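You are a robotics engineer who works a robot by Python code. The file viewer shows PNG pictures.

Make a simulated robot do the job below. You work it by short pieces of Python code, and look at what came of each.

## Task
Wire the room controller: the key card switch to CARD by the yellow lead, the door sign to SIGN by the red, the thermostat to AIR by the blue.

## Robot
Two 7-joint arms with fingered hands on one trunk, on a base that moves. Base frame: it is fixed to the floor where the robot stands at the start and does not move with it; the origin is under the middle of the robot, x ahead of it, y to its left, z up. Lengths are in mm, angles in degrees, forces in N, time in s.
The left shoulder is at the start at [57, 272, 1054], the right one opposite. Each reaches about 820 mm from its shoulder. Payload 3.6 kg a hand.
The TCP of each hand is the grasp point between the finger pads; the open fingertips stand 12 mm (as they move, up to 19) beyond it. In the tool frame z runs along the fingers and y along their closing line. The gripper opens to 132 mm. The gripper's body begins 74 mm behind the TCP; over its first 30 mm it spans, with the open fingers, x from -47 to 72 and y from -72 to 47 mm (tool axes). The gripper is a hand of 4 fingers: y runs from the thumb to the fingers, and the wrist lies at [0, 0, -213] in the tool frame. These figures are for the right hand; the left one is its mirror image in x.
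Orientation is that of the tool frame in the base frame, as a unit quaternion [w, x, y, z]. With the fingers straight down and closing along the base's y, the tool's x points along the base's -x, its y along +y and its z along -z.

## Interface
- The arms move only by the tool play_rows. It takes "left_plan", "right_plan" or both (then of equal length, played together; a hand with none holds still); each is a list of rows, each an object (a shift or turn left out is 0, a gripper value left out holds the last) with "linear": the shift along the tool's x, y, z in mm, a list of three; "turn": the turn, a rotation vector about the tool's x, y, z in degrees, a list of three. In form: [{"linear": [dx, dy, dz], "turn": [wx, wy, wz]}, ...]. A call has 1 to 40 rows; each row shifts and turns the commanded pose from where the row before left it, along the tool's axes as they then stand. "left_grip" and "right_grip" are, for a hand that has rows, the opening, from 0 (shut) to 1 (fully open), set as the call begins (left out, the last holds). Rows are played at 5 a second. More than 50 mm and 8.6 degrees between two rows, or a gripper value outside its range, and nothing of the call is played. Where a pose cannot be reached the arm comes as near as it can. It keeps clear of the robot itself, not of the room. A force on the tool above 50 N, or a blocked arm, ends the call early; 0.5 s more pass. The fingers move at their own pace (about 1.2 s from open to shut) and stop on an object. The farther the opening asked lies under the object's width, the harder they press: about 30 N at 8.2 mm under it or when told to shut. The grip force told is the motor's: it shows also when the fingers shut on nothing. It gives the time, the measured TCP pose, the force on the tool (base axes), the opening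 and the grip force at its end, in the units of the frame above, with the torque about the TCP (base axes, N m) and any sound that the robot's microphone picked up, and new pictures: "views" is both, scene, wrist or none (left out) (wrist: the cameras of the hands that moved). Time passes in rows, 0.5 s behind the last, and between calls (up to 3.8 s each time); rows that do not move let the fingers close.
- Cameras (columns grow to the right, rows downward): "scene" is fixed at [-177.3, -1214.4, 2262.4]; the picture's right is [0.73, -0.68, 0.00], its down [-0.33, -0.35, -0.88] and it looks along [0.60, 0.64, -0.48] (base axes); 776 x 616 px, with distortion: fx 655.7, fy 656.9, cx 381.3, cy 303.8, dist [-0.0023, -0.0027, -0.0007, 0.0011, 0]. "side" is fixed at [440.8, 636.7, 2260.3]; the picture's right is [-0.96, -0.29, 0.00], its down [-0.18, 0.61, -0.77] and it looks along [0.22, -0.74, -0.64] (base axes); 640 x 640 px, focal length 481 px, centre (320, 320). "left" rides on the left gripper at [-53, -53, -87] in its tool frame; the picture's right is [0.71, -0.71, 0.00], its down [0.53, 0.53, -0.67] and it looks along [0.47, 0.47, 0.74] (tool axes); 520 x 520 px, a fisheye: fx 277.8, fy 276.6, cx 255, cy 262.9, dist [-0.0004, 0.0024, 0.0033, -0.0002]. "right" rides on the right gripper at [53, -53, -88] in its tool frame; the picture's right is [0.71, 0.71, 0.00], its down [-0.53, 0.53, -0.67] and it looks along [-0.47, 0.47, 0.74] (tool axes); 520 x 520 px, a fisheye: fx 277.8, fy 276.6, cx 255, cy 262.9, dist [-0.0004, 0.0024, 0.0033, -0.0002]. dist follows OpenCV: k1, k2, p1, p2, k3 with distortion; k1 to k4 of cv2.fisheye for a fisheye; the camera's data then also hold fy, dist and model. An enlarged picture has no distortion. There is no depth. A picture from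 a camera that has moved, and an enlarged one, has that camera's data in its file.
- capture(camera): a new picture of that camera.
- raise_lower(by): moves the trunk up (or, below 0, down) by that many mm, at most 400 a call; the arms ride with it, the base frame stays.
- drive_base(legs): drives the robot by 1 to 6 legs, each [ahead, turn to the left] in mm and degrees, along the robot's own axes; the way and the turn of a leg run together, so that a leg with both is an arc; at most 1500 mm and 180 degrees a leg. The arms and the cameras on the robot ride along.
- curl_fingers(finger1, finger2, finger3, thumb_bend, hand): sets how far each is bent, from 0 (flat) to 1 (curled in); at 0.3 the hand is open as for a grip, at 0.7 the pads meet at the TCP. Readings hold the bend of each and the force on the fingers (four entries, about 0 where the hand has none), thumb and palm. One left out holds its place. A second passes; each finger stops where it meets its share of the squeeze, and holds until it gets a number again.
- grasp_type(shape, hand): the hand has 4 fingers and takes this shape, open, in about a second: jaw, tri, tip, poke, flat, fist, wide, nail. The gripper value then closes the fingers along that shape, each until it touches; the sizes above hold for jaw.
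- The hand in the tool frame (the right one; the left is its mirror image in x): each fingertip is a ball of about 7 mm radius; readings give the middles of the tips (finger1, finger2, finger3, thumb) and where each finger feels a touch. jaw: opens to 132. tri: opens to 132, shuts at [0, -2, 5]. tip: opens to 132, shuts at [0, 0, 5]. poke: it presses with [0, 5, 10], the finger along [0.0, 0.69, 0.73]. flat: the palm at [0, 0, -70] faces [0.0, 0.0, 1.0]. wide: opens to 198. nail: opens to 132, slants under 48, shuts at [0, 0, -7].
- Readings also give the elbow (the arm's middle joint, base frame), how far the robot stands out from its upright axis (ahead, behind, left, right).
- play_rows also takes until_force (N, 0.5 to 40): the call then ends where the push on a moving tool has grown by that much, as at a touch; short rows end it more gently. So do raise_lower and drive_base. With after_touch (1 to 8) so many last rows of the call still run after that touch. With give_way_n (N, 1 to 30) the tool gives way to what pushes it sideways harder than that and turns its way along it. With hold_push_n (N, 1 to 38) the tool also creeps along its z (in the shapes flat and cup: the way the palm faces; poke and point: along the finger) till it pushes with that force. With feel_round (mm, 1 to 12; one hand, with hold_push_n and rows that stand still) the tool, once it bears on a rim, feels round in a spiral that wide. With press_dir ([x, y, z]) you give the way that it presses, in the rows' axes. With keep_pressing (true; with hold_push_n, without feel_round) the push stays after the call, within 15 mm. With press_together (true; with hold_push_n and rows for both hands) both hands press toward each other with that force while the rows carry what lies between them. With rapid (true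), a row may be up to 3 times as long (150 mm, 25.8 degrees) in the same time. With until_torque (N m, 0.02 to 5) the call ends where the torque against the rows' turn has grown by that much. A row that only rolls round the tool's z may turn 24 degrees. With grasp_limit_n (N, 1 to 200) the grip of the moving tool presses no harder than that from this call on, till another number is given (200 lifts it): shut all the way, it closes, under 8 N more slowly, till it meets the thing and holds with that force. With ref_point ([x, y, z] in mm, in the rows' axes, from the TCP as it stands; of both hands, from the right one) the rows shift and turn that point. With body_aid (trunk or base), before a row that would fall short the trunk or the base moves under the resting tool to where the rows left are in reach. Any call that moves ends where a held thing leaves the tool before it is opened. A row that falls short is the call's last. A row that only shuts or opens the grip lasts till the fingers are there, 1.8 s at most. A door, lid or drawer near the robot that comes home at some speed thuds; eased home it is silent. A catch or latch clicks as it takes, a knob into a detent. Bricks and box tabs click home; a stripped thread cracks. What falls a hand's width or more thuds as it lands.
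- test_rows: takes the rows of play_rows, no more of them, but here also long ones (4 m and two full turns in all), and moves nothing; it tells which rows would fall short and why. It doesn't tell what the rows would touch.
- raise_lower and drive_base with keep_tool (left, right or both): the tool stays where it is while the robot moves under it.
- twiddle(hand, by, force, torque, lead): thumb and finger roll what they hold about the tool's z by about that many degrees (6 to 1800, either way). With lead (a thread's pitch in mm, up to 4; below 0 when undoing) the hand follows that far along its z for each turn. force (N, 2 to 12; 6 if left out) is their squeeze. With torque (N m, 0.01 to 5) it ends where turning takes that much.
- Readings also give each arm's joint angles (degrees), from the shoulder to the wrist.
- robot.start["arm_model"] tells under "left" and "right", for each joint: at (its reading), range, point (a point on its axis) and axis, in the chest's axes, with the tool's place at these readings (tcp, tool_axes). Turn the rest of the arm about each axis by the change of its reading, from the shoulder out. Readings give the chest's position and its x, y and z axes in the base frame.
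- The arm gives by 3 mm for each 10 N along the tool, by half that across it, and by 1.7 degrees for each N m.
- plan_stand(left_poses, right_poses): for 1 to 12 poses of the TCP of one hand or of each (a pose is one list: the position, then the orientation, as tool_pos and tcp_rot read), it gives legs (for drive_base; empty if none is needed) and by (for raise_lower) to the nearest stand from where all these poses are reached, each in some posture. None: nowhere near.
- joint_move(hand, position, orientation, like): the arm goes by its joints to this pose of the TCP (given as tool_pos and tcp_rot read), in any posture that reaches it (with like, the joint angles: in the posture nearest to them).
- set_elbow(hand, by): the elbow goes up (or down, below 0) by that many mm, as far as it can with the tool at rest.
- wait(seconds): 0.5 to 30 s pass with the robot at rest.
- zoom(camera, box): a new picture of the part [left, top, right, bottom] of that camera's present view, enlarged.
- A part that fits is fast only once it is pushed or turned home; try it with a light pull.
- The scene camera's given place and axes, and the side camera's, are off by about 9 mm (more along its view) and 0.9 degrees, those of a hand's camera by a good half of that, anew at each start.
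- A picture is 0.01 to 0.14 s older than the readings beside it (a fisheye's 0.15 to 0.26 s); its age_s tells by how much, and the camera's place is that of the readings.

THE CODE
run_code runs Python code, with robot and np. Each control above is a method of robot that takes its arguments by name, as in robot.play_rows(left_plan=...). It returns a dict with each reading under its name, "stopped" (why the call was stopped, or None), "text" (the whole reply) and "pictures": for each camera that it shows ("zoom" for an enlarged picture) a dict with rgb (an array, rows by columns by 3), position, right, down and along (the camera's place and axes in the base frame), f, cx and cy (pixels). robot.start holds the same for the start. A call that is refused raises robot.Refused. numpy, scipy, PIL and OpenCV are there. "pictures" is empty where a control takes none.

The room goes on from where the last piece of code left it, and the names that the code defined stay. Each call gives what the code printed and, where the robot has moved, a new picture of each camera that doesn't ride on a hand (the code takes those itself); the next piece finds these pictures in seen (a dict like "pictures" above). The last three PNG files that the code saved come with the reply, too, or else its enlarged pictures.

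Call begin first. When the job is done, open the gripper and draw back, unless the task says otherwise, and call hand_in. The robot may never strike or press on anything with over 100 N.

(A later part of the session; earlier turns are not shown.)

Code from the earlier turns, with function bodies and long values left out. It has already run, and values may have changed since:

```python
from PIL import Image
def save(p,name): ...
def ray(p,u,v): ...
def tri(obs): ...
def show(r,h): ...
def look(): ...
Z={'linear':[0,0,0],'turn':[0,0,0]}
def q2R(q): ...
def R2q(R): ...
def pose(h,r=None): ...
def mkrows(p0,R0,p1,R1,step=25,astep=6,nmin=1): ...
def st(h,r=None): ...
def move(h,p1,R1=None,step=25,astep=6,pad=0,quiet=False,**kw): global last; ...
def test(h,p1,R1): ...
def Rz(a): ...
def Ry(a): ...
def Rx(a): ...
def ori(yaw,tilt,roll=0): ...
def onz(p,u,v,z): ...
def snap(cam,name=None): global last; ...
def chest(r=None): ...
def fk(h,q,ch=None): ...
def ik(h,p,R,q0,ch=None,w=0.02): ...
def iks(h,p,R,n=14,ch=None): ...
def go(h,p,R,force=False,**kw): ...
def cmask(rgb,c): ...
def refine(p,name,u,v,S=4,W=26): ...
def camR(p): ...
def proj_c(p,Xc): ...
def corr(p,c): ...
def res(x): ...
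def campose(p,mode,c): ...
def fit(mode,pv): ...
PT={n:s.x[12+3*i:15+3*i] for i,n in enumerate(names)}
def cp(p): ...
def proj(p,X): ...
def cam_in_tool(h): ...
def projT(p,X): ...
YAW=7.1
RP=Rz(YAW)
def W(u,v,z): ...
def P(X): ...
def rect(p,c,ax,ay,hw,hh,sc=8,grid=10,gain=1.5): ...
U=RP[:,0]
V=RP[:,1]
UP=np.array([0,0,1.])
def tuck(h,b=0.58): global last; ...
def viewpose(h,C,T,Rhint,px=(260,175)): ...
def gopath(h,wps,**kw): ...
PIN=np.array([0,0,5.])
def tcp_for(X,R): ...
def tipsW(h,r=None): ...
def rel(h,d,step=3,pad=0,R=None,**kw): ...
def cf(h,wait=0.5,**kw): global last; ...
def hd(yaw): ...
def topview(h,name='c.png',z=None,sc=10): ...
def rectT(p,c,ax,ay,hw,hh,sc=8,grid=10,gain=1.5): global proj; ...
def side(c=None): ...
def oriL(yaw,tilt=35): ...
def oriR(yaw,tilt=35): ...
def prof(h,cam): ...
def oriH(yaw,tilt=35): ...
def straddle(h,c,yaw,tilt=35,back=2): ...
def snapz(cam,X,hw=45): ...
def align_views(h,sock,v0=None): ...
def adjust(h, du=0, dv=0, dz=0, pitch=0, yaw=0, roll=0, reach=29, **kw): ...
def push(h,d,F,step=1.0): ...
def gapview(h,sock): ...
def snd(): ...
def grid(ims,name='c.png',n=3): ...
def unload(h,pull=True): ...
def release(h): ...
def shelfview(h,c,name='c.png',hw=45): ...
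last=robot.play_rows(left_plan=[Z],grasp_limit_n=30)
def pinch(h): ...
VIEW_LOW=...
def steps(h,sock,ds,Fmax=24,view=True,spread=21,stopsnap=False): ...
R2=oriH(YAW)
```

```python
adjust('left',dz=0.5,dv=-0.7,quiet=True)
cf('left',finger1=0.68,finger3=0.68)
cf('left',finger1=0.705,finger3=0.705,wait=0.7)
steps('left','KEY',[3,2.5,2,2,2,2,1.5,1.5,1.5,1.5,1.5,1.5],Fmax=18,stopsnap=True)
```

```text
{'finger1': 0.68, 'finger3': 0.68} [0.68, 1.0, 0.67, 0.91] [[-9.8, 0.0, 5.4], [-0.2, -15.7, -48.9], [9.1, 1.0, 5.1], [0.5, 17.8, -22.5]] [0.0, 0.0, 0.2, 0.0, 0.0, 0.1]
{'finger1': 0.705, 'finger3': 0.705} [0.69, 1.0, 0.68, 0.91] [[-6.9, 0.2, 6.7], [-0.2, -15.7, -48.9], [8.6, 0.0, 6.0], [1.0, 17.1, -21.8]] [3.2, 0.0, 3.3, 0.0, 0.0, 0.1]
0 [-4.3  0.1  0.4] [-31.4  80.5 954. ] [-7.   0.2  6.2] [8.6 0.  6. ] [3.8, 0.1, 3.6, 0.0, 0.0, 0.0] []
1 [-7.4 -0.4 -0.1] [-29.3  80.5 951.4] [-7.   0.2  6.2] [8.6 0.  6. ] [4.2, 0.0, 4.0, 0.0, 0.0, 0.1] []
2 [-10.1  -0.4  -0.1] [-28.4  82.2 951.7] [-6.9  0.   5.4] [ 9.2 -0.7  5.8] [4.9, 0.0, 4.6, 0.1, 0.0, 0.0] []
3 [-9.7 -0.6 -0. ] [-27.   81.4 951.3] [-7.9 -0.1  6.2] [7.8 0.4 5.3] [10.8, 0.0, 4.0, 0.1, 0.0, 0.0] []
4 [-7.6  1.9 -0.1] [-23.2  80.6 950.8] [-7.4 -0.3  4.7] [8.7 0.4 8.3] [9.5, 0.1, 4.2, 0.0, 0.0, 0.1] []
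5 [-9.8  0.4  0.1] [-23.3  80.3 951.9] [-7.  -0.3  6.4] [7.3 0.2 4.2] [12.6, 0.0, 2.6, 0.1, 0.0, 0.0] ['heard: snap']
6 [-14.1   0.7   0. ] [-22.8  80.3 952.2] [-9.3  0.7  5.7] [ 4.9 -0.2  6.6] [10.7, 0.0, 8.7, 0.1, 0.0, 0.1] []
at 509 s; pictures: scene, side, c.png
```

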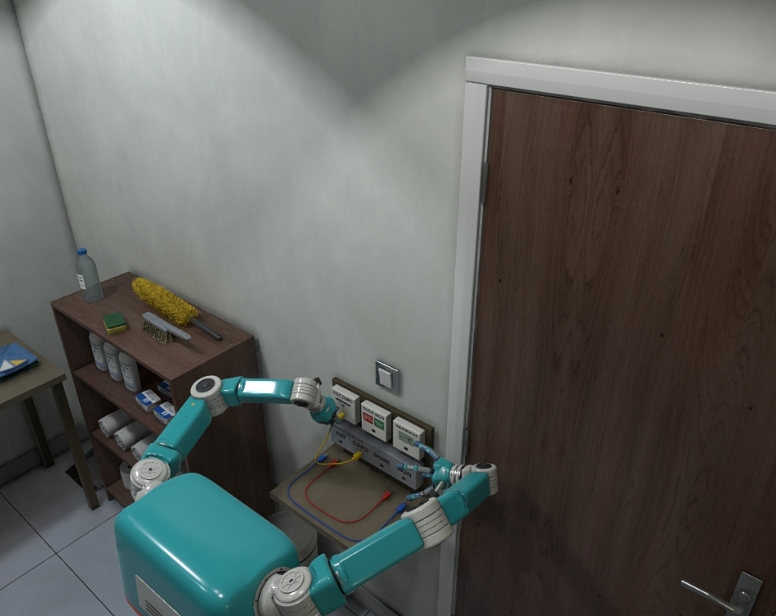

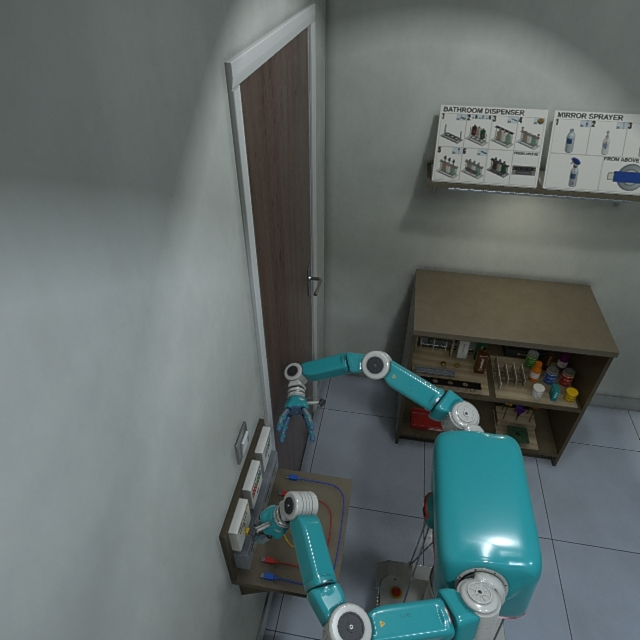

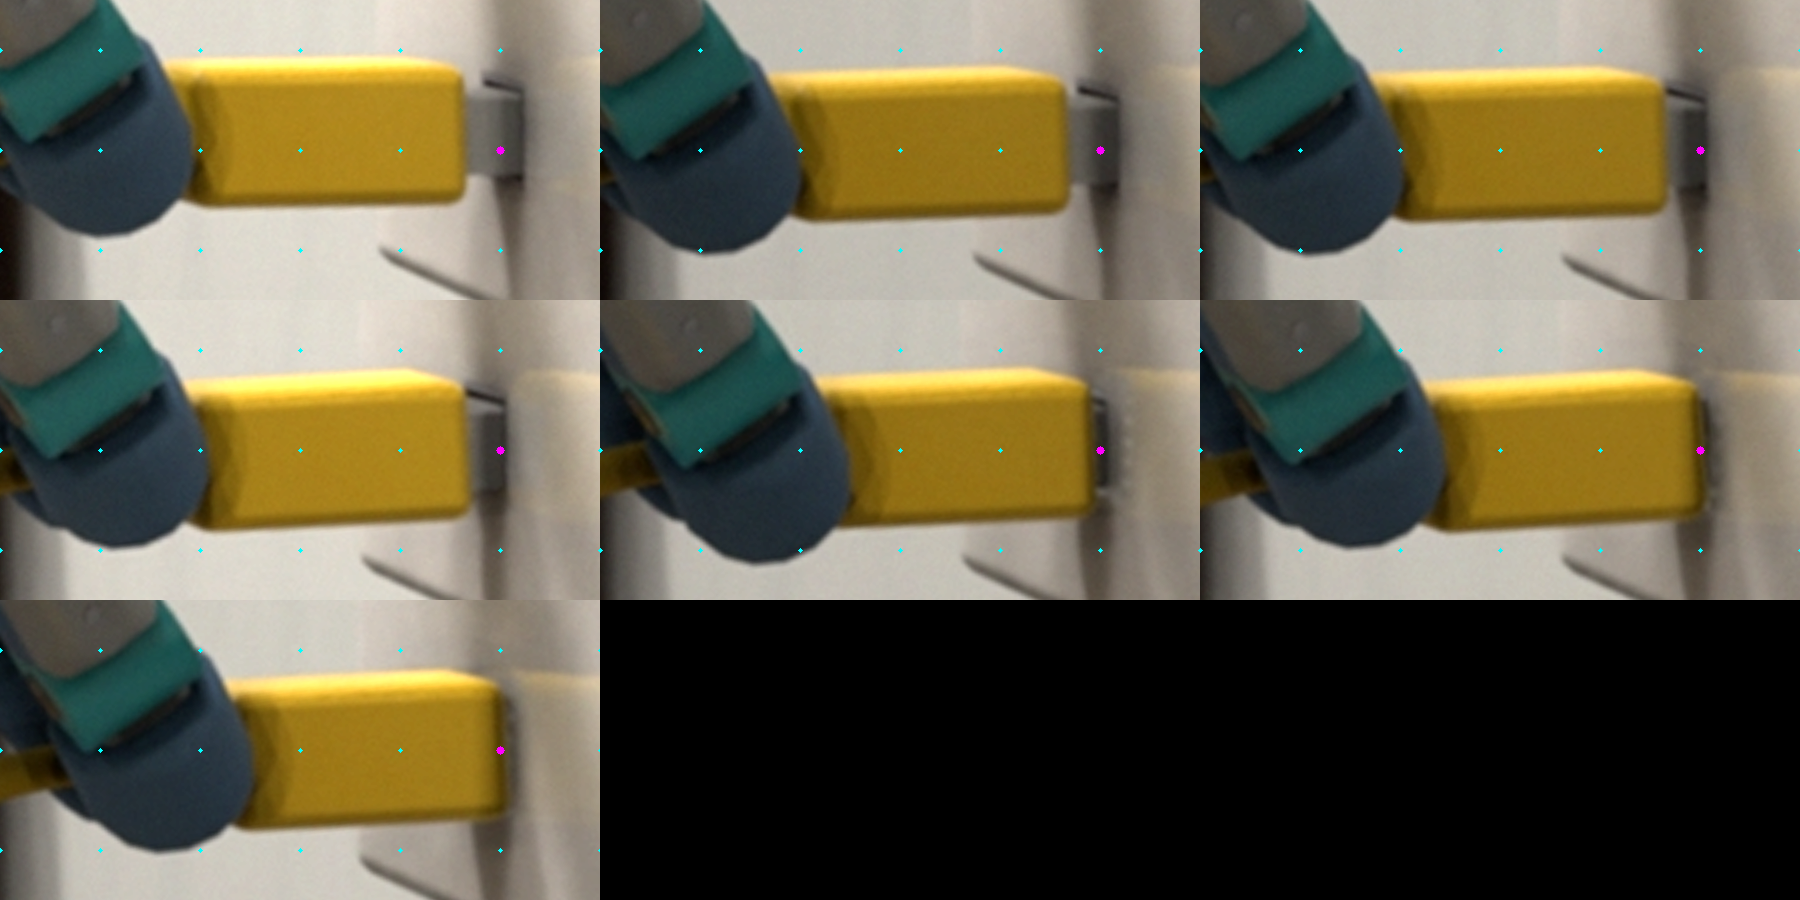

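```python
release('left')
b=gapview('left','KEY')
go('left',tcp_for(W(-150,60,1010),oriH(YAW)),oriH(YAW),step=15)
p=snap('left','b.png')
q=snap('right','c.png')
r=robot.zoom(camera='scene',box=[275,380,440,560]); save(r['pictures']['zoom'],'a.png')
```

```text
{'finger1': 0.6, 'finger3': 0.6} [0.6, 1.0, 0.6, 0.91] [[-22.3, 0.5, 4.9], [0.0, -15.7, -50.7], [22.6, 0.2, 4.2], [0.5, 17.6, -21.6]] [0.0, 0.0, 0.0, 0.0, 0.1, 0.1]
left pos [782.7, 57.1, 984.5] F [-1.0, -0.3, 0.1] w 25.0 ff [0.1, 0.0, 0.1, 0.0, 0.0, 0.1] stop None t 516.8
   err [ 1.608  1.683 -0.6  ] ang 0.0
left pos [668.0, 17.6, 1014.9] F [-0.3, -0.1, -0.2] w 25.1 ff [0.0, 0.1, 0.0, 0.1, 0.1, 0.0] stop None t 519.6
   err [-2.64  -1.205  0.804] ang 0.2
at 521 s; pictures: scene, side, b.png, c.png, a.png
```

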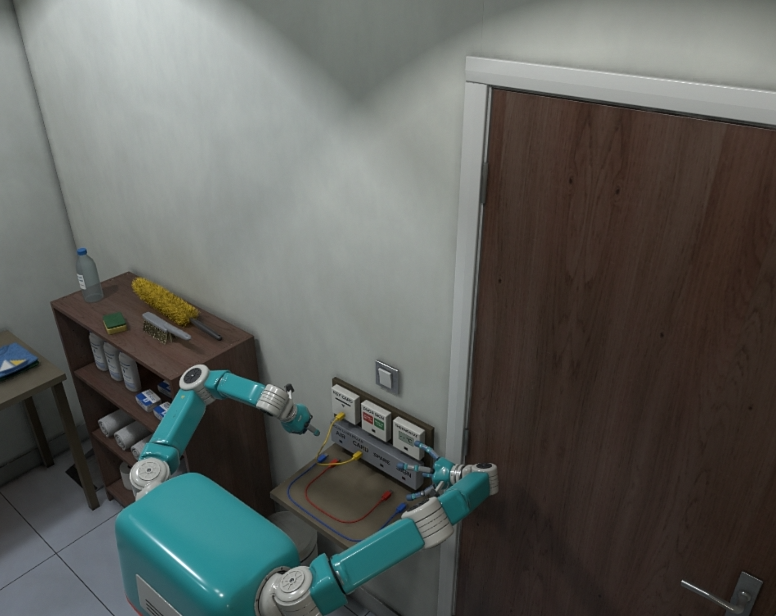

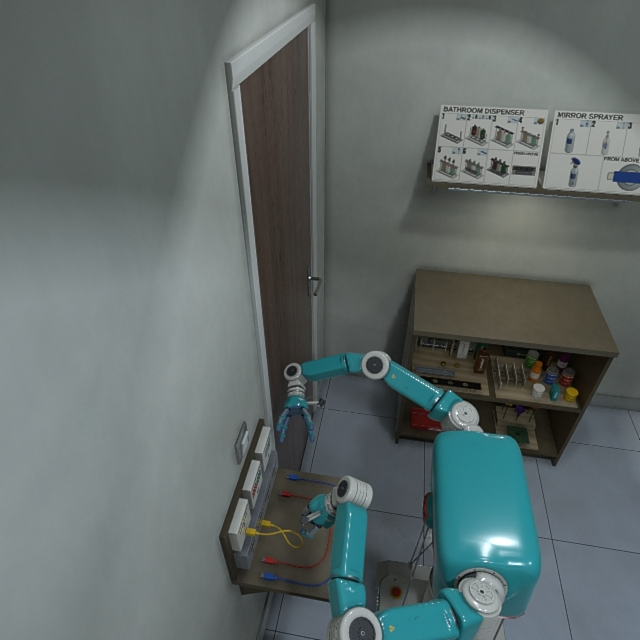

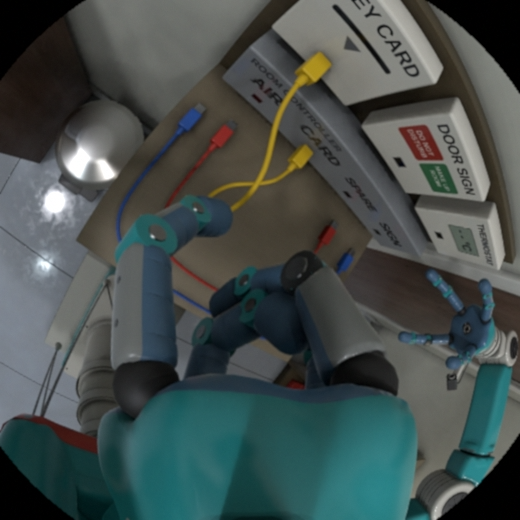

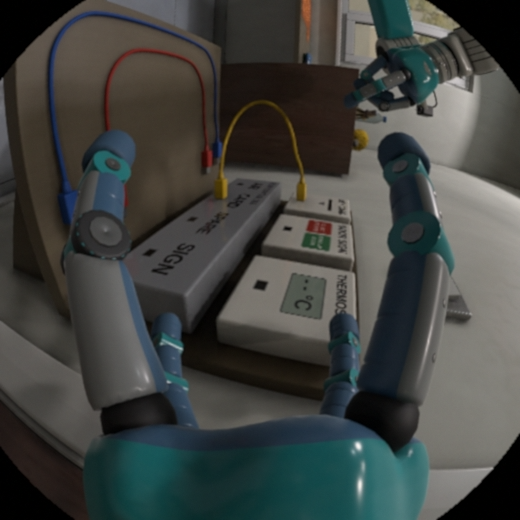

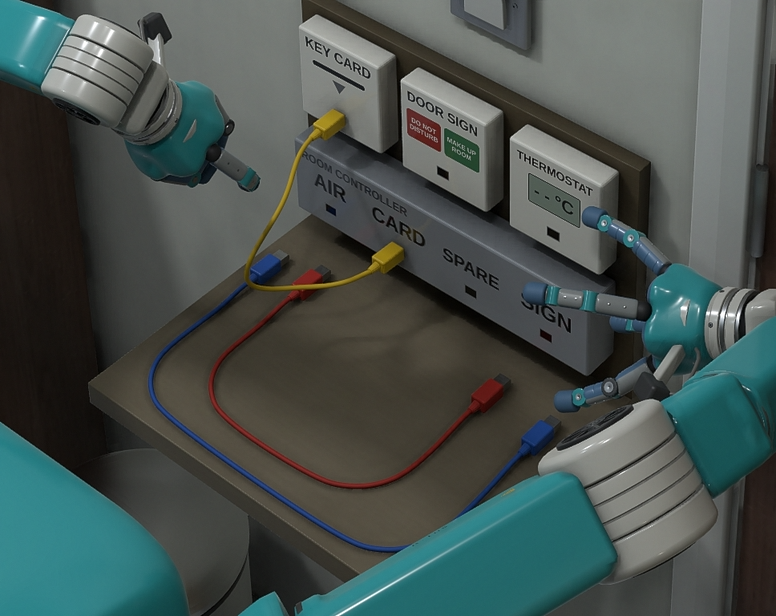

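```python
VIEW_HIGH=pose('right')
vp,vR=viewpose('right',W(-125,-440,895),W(-20,-150,846),VIEW_LOW[1]); print(P(vp))
go('right',vp,vR); print([P(t).round() for t in tipsW('right')],last['right_elbow'],last['right_joint angles'])
R2=oriH(YAW)
go('left',tcp_for(W(-150,-140,960),R2),R2,step=20)
go('left',tcp_for(W(-85,-140,850),R2),R2,step=15); print(last['left_joint angles'],last['left_elbow'])
for t in [W(-44,-140,789),W(-20,-172,851),W(-54,-204,789),W(-8,-168,956)]:
    print(test('left',tcp_for(t,R2),R2).split('\n')[0])
z=shelfview('left',W(-42,-139,793))
```

```text
[ -51.837 -349.281  880.545]
right pos [819.9, -375.1, 881.2] F [0.6, 0.2, 0.6] w 132.2 ff [0.0, 0.0, 0.0, 0.1, 0.0, 0.0] stop None t 522.3
   err [-1.584 -0.249  0.655] ang 0.5
[array([-108., -337.,  928.]), array([  -7., -329.,  932.]), array([  -0., -350.,  833.]), array([-103., -360.,  828.])] [592.9, -561.7, 1039.4] [88.8, 53.7, -123.7, 40.8, -149.7, -94.0, -75.7]
left pos [695.6, -179.4, 965.6] F [0.1, 0.1, -0.7] w 25.1 ff [0.0, 0.0, 0.0, 0.0, 0.1, 0.1] stop None t 525.0
   err [0.24  0.262 1.504] ang 0.1
left pos [761.3, -173.3, 854.5] F [-0.3, 0.3, 0.4] w 25.0 ff [0.1, 0.1, 0.0, 0.0, 0.1, 0.0] stop None t 527.3
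   err [ 1.438 -1.672  0.404] ang 0.1
[100.9, 11.9, -78.2, 75.5, -120.9, 81.7, 86.5] [539.3, 83.9, 1050.8]
every row is in reach
left hand would fall short: row 2 (row 2: the arm would meet the robot's body; short by 6.0 mm and 0.0 degrees; the last pose is in reach with the trunk moved by -200.0 mm; with body_aid the robot looks for a place from which the rows are in reach)
left hand would fall short: row 3 (row 3: the arm would meet the robot's body; short by 27.0 mm and 0.0 degrees; the last pose is in reach with the trunk moved by -250.0 mm; with body_aid the robot looks for a place from which the rows are in reach)
left hand would fall short: row 4 (row 4: the arm would meet the robot's body; short by 28.0 mm and 0.0 degrees; no clear posture reaches the last pose from here; it does with the base 100.0 mm ahead and 0.0 to the left; it does with the tool turned by [2.0, -15.0, 0.0] degrees about the base axes; with body_aid the robot looks for a place from which the rows are in reach)
at 528 s; pictures: scene, side, c.png, b.png
```

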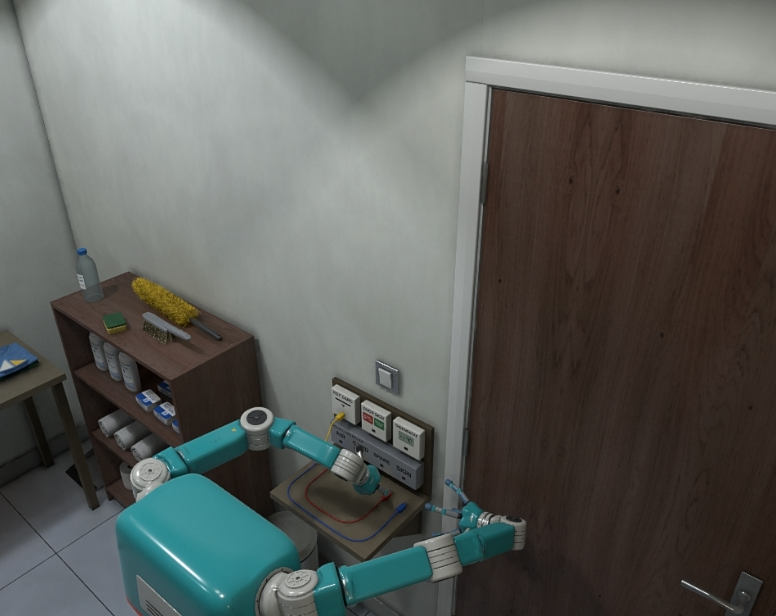

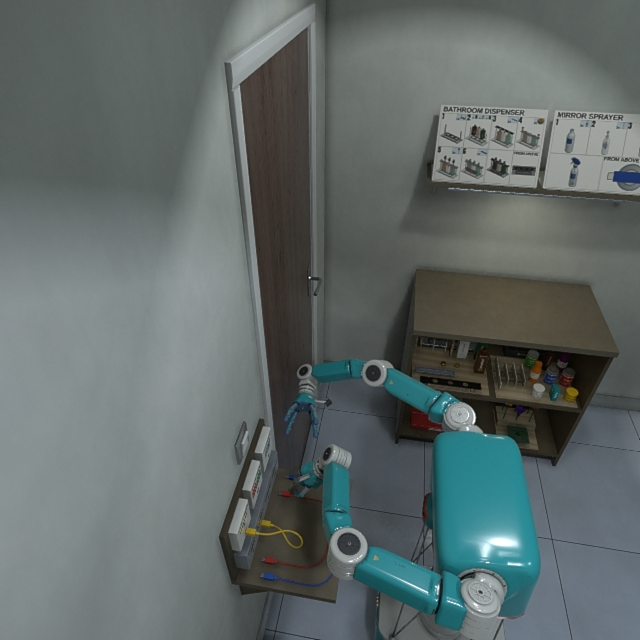

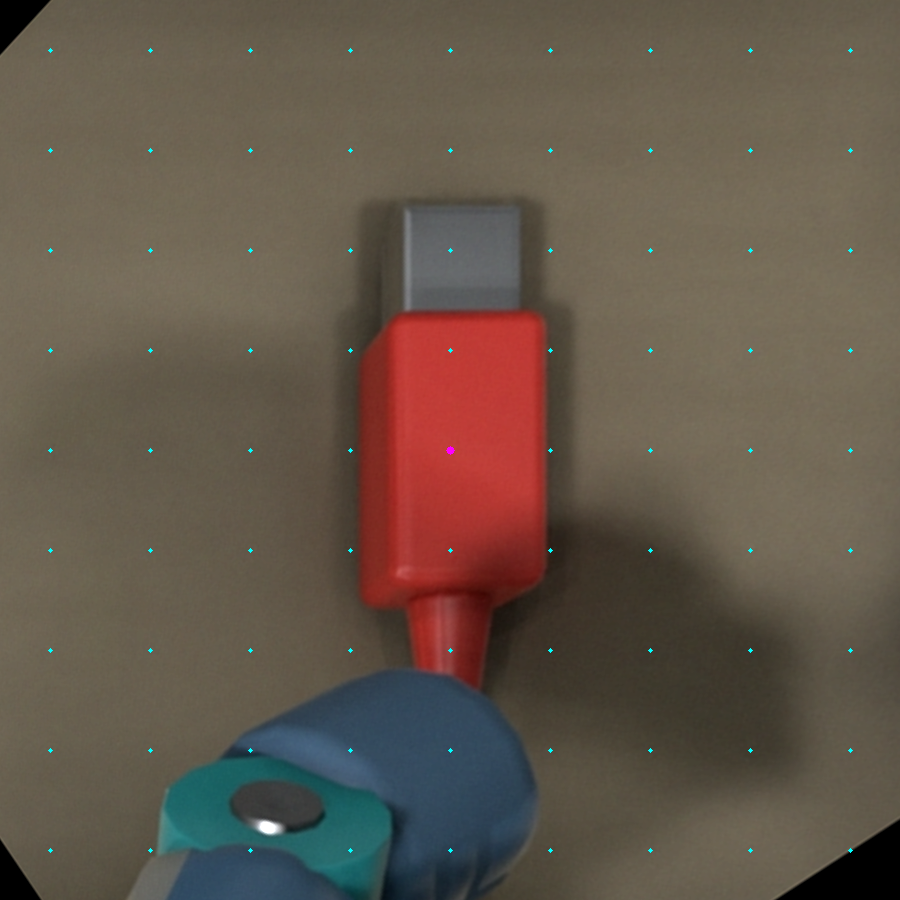

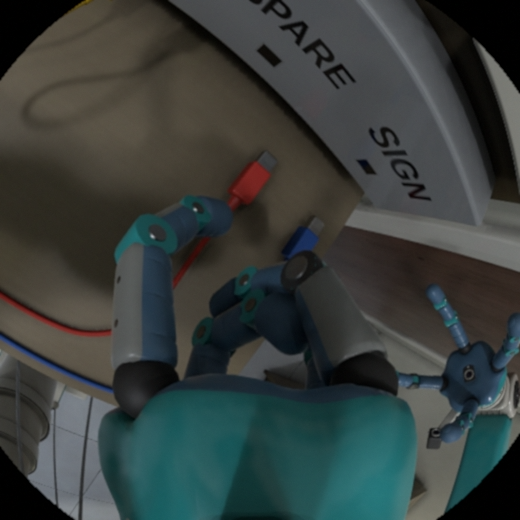

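```python
go('left',tcp_for(W(-170,-100,930),R2),R2,step=20)
go('right',pose('right')[0]-U*110+UP*40,pose('right')[1])
last=robot.drive_base(legs=[[-200,0],[110,-45],[110,44]])
print(last['stopped'],last['robot x, y, heading'],P([*last['robot x, y, heading'][:2],0]),P(pose('left')[0]),P(pose('right')[0]))
```

```text
left pos [669.1, -142.5, 933.2] F [-0.7, -0.1, -0.2] w 25.1 ff [0.0, 0.1, 0.1, 0.0, 0.0, 0.0] stop None t 529.6
   err [-1.47  -0.06  -0.896] ang 0.3
right pos [709.9, -386.6, 919.9] F [-0.2, 0.9, -0.3] w 132.2 ff [0.0, 0.0, 0.1, 0.1, 0.1, 0.0] stop None t 531.0
   err [-0.243  1.096  0.3  ] ang 0.2
None [213.8, -261.7, 6.3] [-640.876 -161.888    0.   ] [-176.198 -205.457  932.9  ] [-173.931 -454.245  921.1  ]
at 537 s; pictures: scene, side
```

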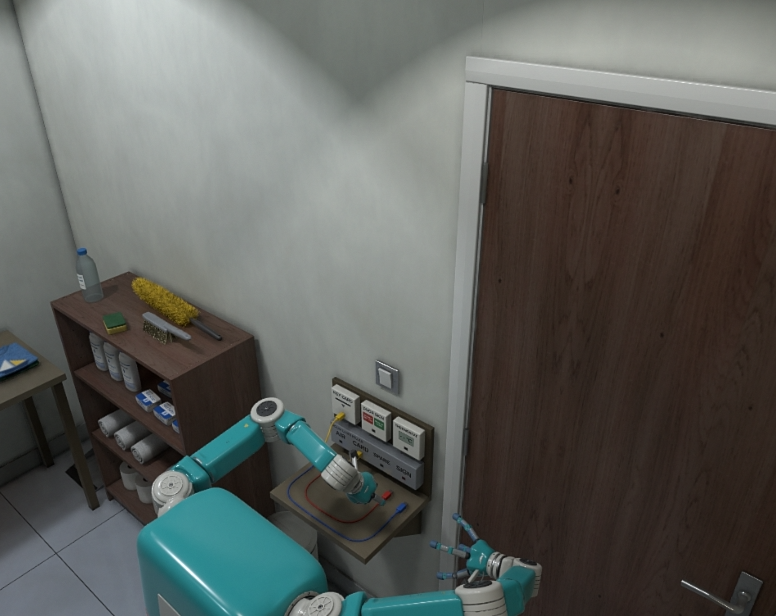

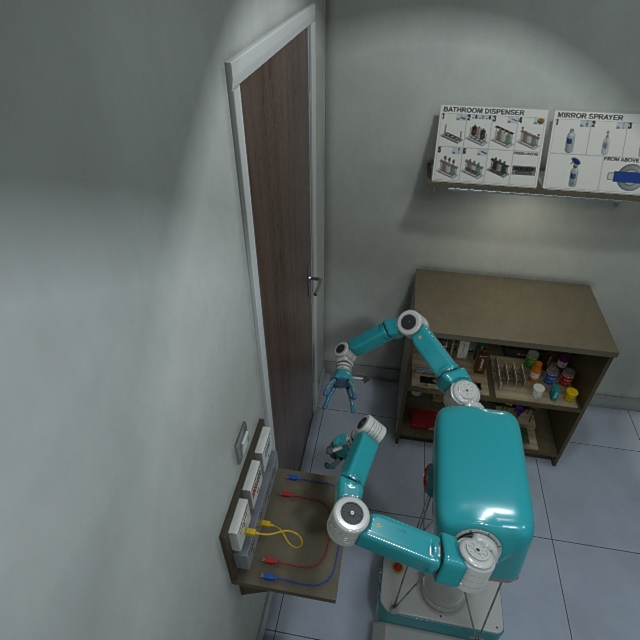

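```python
go('right',vp,vR); print(last['right_elbow'],last['right_joint angles'])
go('left',tcp_for(W(-85,-140,850),R2),R2,step=15); print(last['left_joint angles'],last['left_elbow'])
for t in [W(-44,-140,789),W(-15,-172,851),W(-54,-204,789),W(-4,-168,956)]:
    print(test('left',tcp_for(t,R2),R2).split('\n')[0])
z=shelfview('left',W(-42,-139,793))
Image.fromarray(np.hstack([rect(z['full'],PT[n],-V,-UP,20,20,10) for n in ['SPARE','SIGN']]+[rect(snap('right'),PT['SIGN'],-V,-UP,20,20,10)])).save('a.png')
```

```text
right pos [820.3, -375.5, 880.2] F [-0.8, -0.5, -0.2] w 132.2 ff [0.0, 0.1, 0.0, 0.0, 0.0, 0.0] stop None t 538.9
   err [-1.184 -0.649 -0.345] ang 0.3
[602.2, -625.9, 1048.5] [92.2, 47.7, -119.9, 50.7, -150.3, -79.8, -75.2]
left pos [761.8, -172.4, 854.3] F [0.0, 0.2, 0.2] w 24.8 ff [0.0, 0.0, 0.0, 0.0, 0.0, 0.0] stop None t 541.8
   err [ 1.938 -0.772  0.204] ang 0.2
[94.8, 30.3, -78.5, 95.6, -122.7, 82.3, 88.8] [549.1, 85.1, 1052.8]
every row is in reach
every row is in reach
every row is in reach
every row is in reach
at 543 s; pictures: scene, side, c.png, b.png, a.png
```

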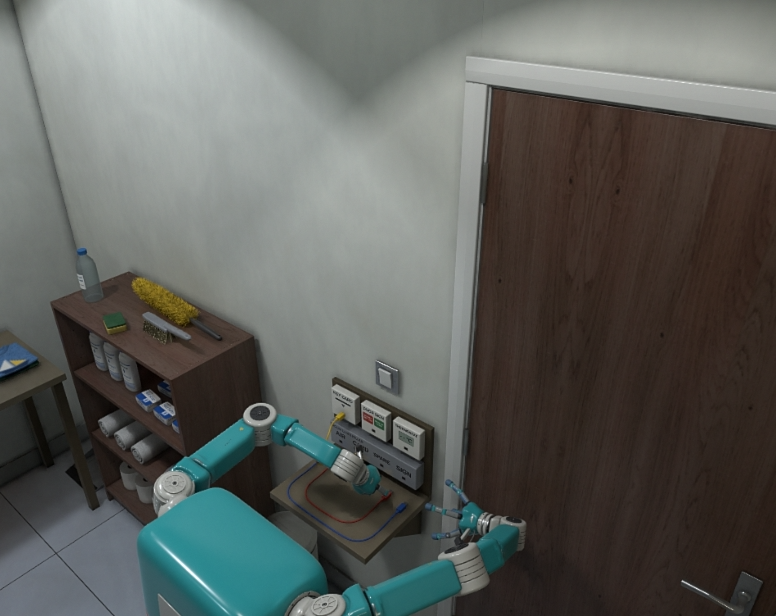

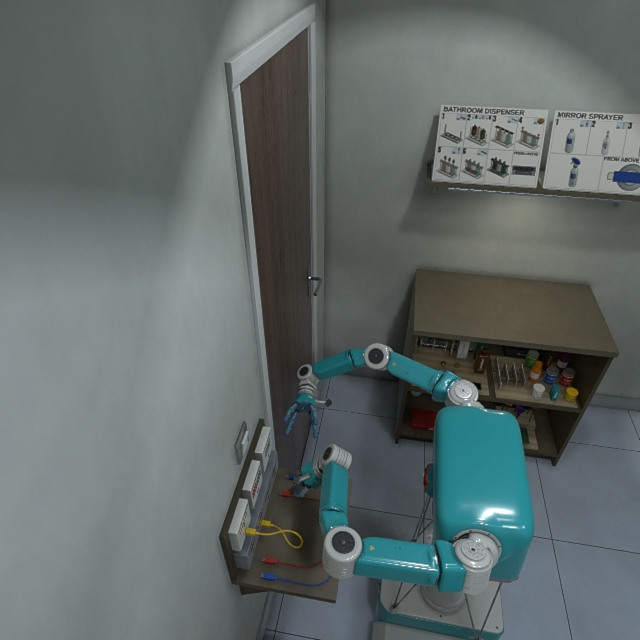

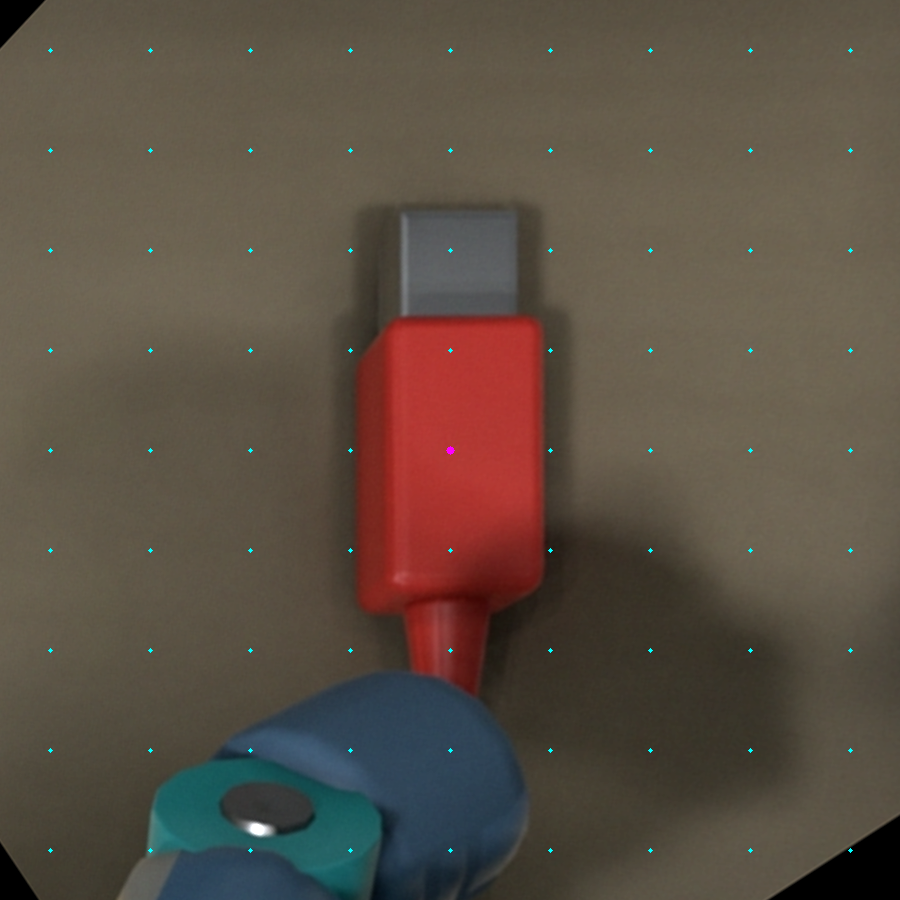

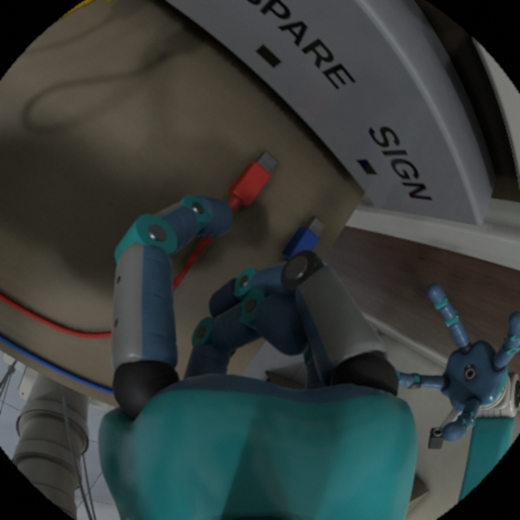

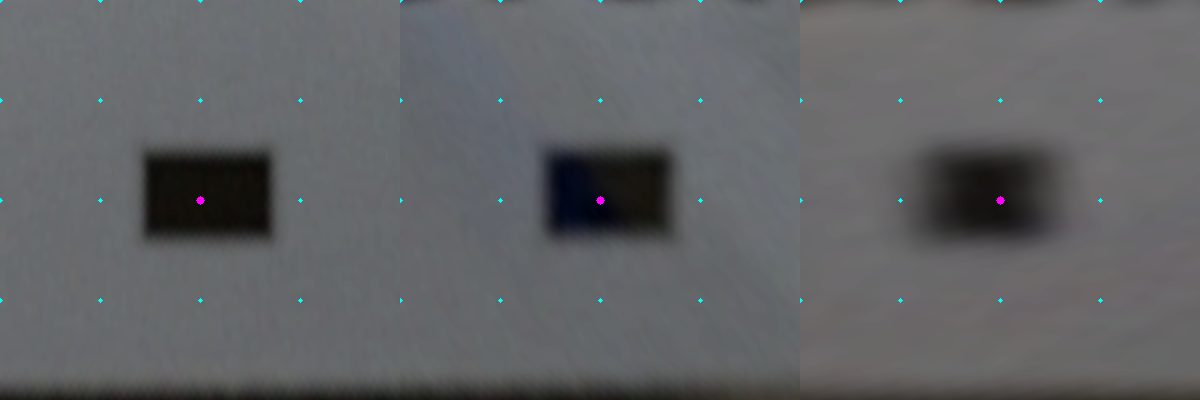

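```python
last=robot.play_rows(left_plan=[Z],grasp_limit_n=30)
straddle('left',W(-41.9,-140.6,787),YAW,back=4.5)
rel('left',UP*1.0,pad=1)
topview('left');
if pinch('left'):
    rel('left',UP*15-U*3,step=5); show(last,'left')
    go('left',tcp_for(W(-50,-160,830),R2),R2,step=8)
    go('left',tcp_for(W(-40,-171.7,850.5),R2),R2,step=6,pad=1)
    zs,zt=align_views('left','SIGN')
```

```text
left pos [796.7, -166.9, 816.5] F [0.9, -0.1, 0.1] w 25.1 ff [0.0, 0.1, 0.0, 0.0, 0.0, 0.1] stop None t 544.5
   err [-1.54   0.552  0.404] ang 0.2
left pos [798.1, -168.1, 792.6] F [0.3, -0.7, 2.5] w 24.7 ff [1.3, 0.0, 1.0, 0.0, 0.0, 0.0] stop stopped in row 12 (left hand): the force on the tool changed by as much as was asked; the commanded pose now lies on the row's line, as far along as the tool got t 548.7
   err [-0.14  -0.648  3.504] ang 0.2
tips [array([ -45.679, -118.431,  787.187]), array([ -46.016, -165.429,  788.339])]
left pos [799.3, -166.7, 793.3] F [-0.7, 0.0, 0.5] w 25.2 ff [0.0, 0.0, 0.0, 0.0, 0.0, 0.0] stop stopped in row 2 (left hand): the held thing left the tool; the commanded pose is now the measured one t 549.7
   err [ 1.2  1.4 -0.3] ang 0.2
{'finger1': 0.635, 'finger3': 0.635} [0.63, 1.0, 0.63, 0.92] [[-18.7, -0.5, 4.9], [0.0, -15.7, -50.7], [18.3, 0.4, 5.1], [0.2, 17.9, -21.3]] [0.0, 0.1, 0.0, 0.0, 0.0, 0.1]
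{'finger1': 0.655, 'finger3': 0.655} [0.65, 1.0, 0.65, 0.91] [[-15.7, -0.7, 4.9], [0.0, -15.7, -50.7], [15.3, 0.1, 4.9], [0.2, 17.9, -21.3]] [0.0, 0.1, 0.0, 0.0, 0.0, 0.0]
{'finger1': 0.67, 'finger3': 0.67} [0.67, 1.0, 0.66, 0.91] [[-12.2, 0.1, 6.2], [0.0, -15.7, -50.7], [13.3, -0.6, 6.2], [0.2, 17.9, -21.3]] [6.1, 0.0, 6.8, 0.1, 0.1, 0.1]
{'finger1': 0.69, 'finger3': 0.69} [0.65, 1.0, 0.65, 0.92] [[-11.7, -0.1, 8.3], [0.0, -15.7, -50.7], [12.3, -0.4, 8.7], [0.2, 17.9, -21.3]] [10.0, 0.0, 10.6, 0.0, 0.1, 0.1]
left pos [796.3, -167.0, 807.7] F [1.1, -1.3, 0.5] w 22.1 ff [8.8, 0.1, 8.9, 0.1, 0.0, 0.0] stop None t 557.8
   err [ 2.177  0.971 -2.8  ] ang 0.0
left pos [796.3, -167.0, 807.7] w 22.1 bend [0.65, 1.0, 0.65, 0.92] tips [[-11.7, -0.1, 8.3], [0.0, -15.7, -50.7], [12.3, -0.4, 8.7], [0.2, 17.9, -21.3]] stop None
left pos [796.4, -185.8, 832.8] F [-0.4, 0.2, 0.0] w 22.1 ff [8.9, 0.0, 8.9, 0.0, 0.0, 0.0] stop None t 559.5
   err [-0.665  1.348 -1.296] ang 0.1
left pos [808.4, -199.4, 855.5] F [0.4, 0.5, -0.7] w 22.0 ff [8.9, 0.0, 8.9, 0.1, 0.0, 0.0] stop None t 560.7
   err [-0.035 -1.878  0.904] ang 0.4
at 562 s; pictures: scene, side, c.png, a.png, b.png
```

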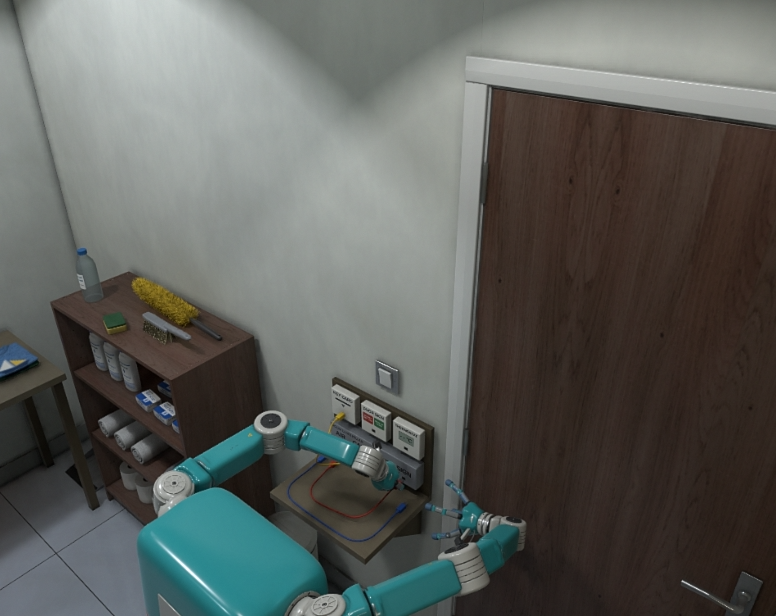

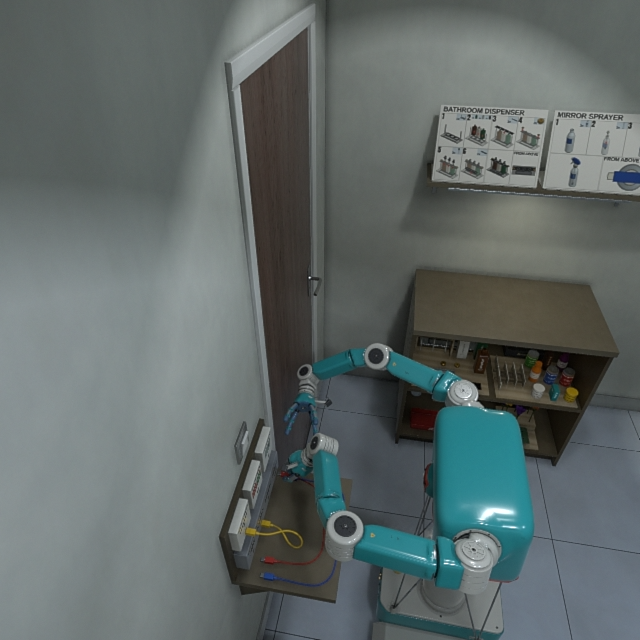

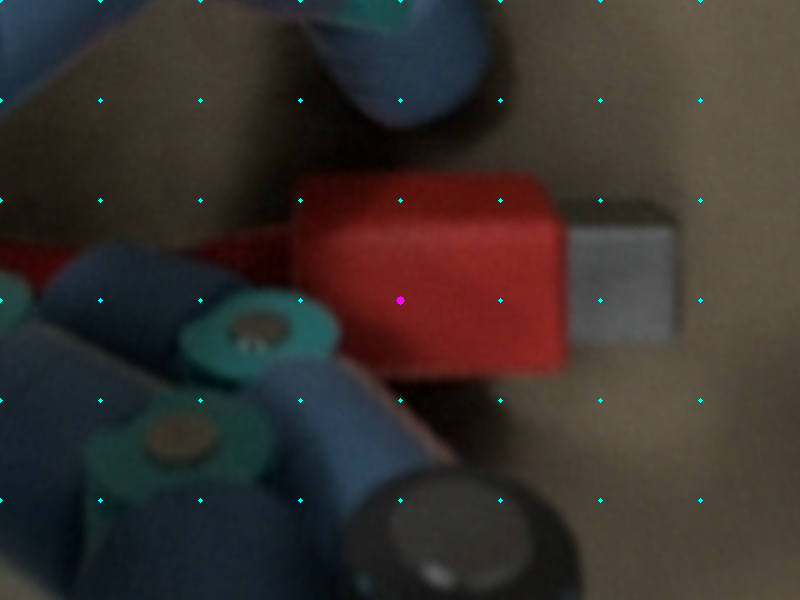

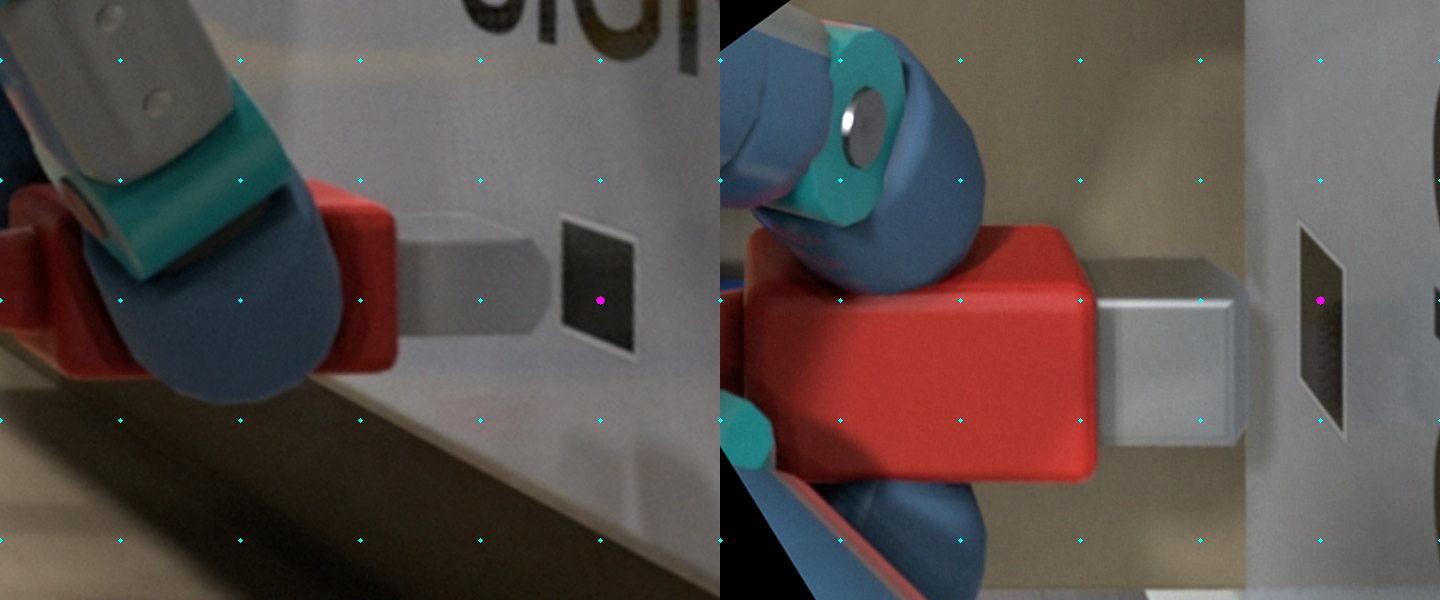

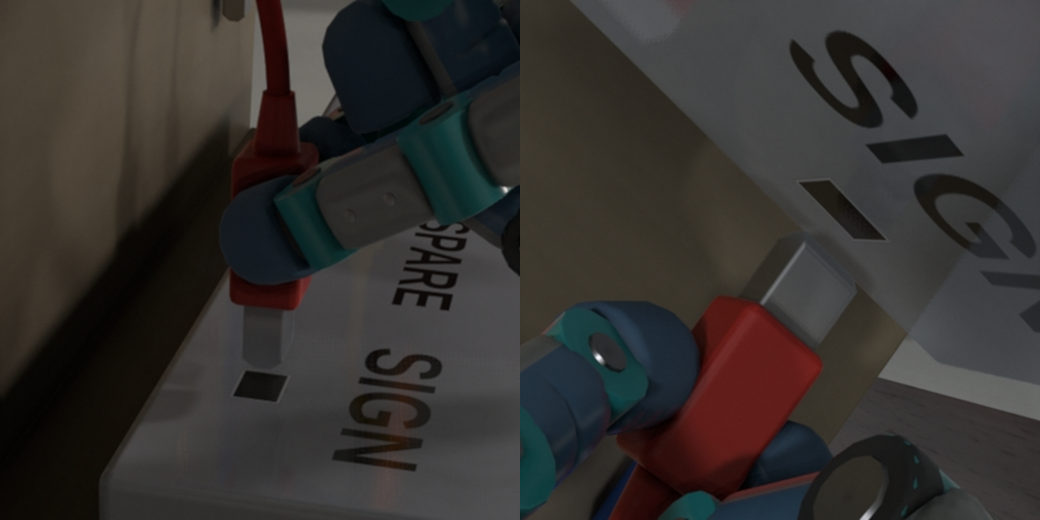

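```python
adjust('left',du=3,dv=1.4,dz=-0.9,quiet=True)
push('left',14,6)
zs,zt=align_views('left','SIGN'); print(RP.T@np.array(last['left_mean force']))
```

```text
moved [12.118  0.204 -1.   ] F [-4.825 -0.709 -0.2  ] pin [ -24.987 -171.929  851.078] ff [8.9, 0.0, 9.7, 0.0, 0.0, 0.0] [-11.7, -0.1, 8.3] [12.3, -0.4, 8.7]
   None []
[-5.218 -0.388 -0.14 ]
at 567 s; pictures: scene, side, a.png, b.png
```

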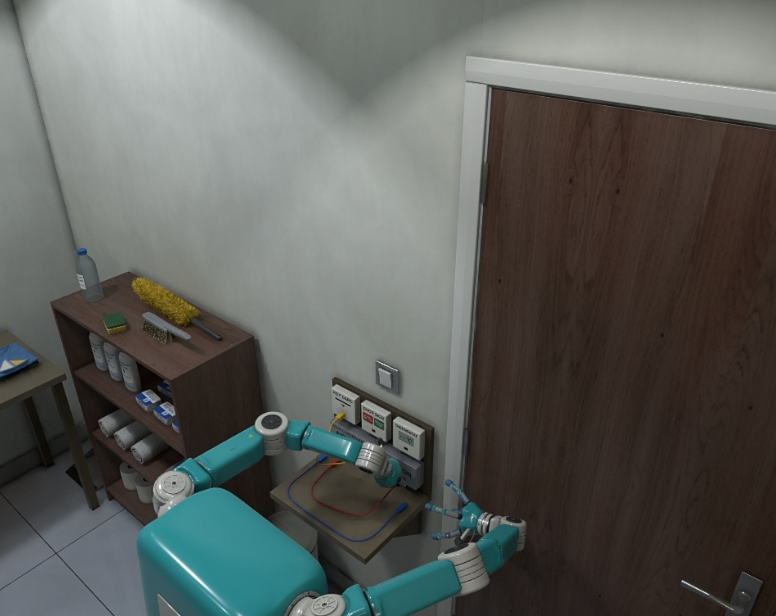

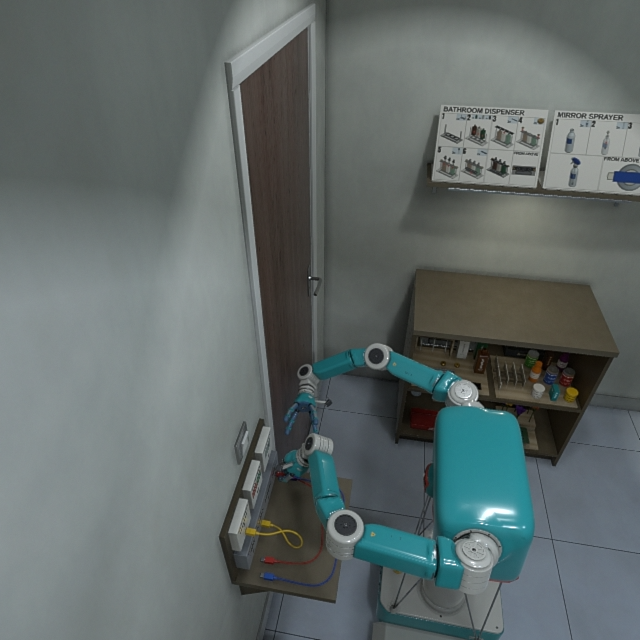

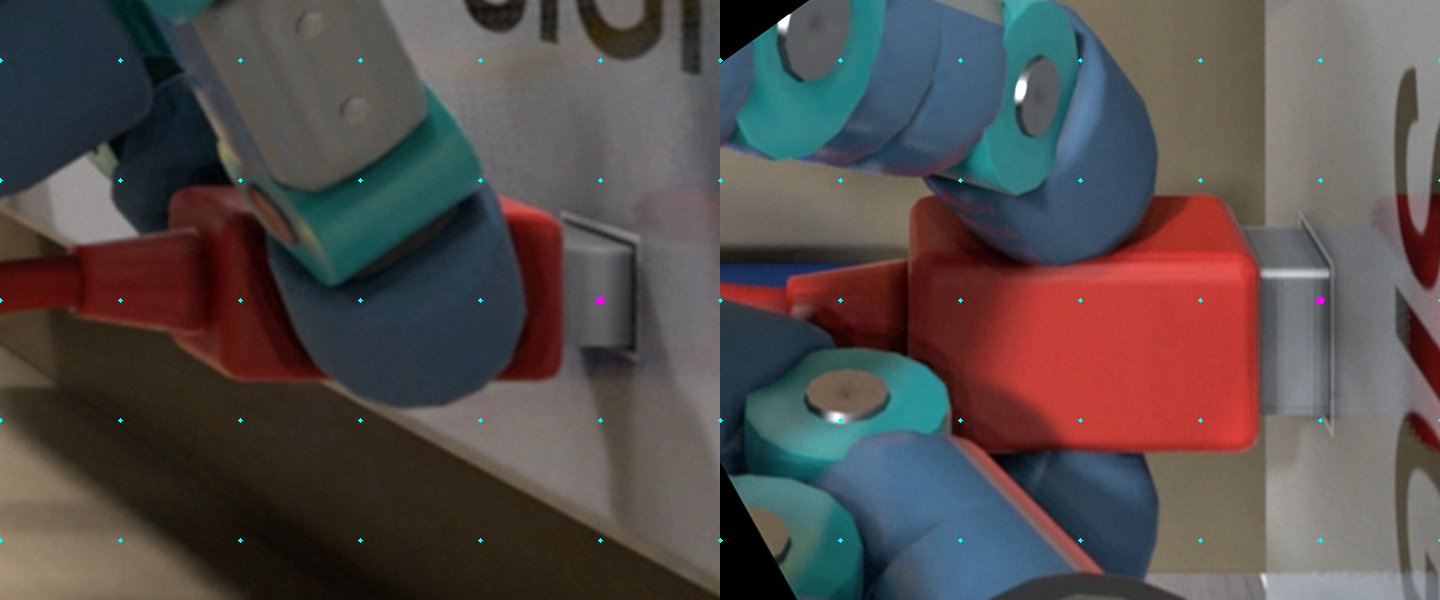

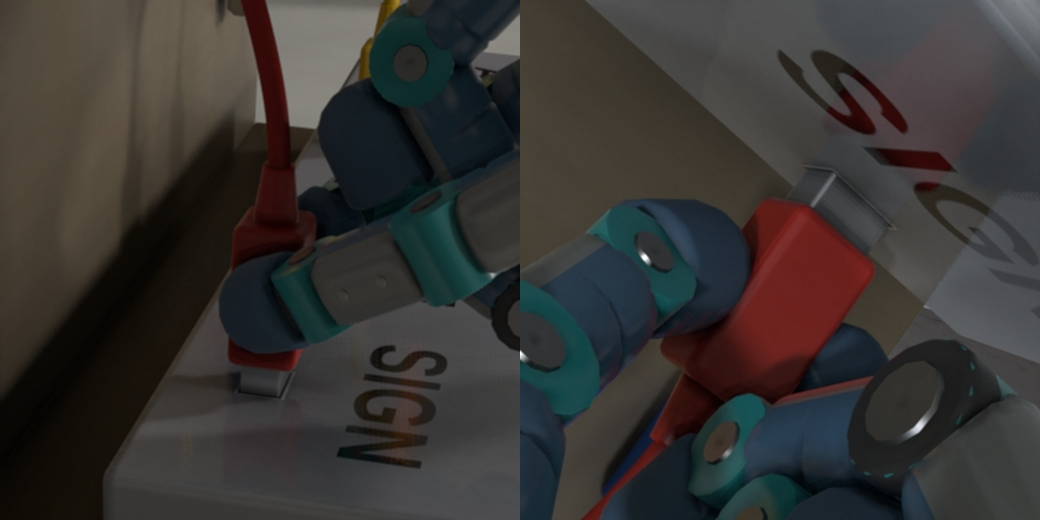

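```python
steps('left','SIGN',[2.5],Fmax=8,view=False,spread=30)
def behind(h,sock,gap=5.5,dz=1.5):
    rel(h,-U*1.2,pad=1,quiet=True)
    cf(h,finger1=0.63,finger3=0.63,wait=1)
    s=P(PT[sock]); R=pose(h)[1]
    move(h,tcp_for(W(s[0]-gap-40,s[1],s[2]+dz),R),R,step=4,pad=1,grasp_limit_n=60)
    return align_views(h,sock)
zs,zt=behind('left','SIGN')
```

```text
0 [-7.4  0.3 -0.7] [ -23.4 -172.4  852.2] [-11.7  -0.1   8.3] [12.3 -0.4  8.7] [9.7, 0.1, 9.6, 0.1, 0.1, 0.0] []
{'finger1': 0.63, 'finger3': 0.63} [0.63, 1.0, 0.63, 0.91] [[-17.4, -0.6, 6.3], [0.0, -15.7, -50.7], [17.4, 0.1, 5.3], [0.2, 17.9, -21.3]] [0.0, 0.0, 0.0, 0.0, 0.0, 0.0]
left pos [804.5, -197.2, 850.6] F [-0.1, -0.3, 0.3] w 22.6 ff [0.1, 0.0, 0.1, 0.1, 0.1, 0.0] stop None t 572.7
   err [ 1.401  1.031 -0.625] ang 0.0
at 574 s; pictures: scene, side, a.png, b.png
```

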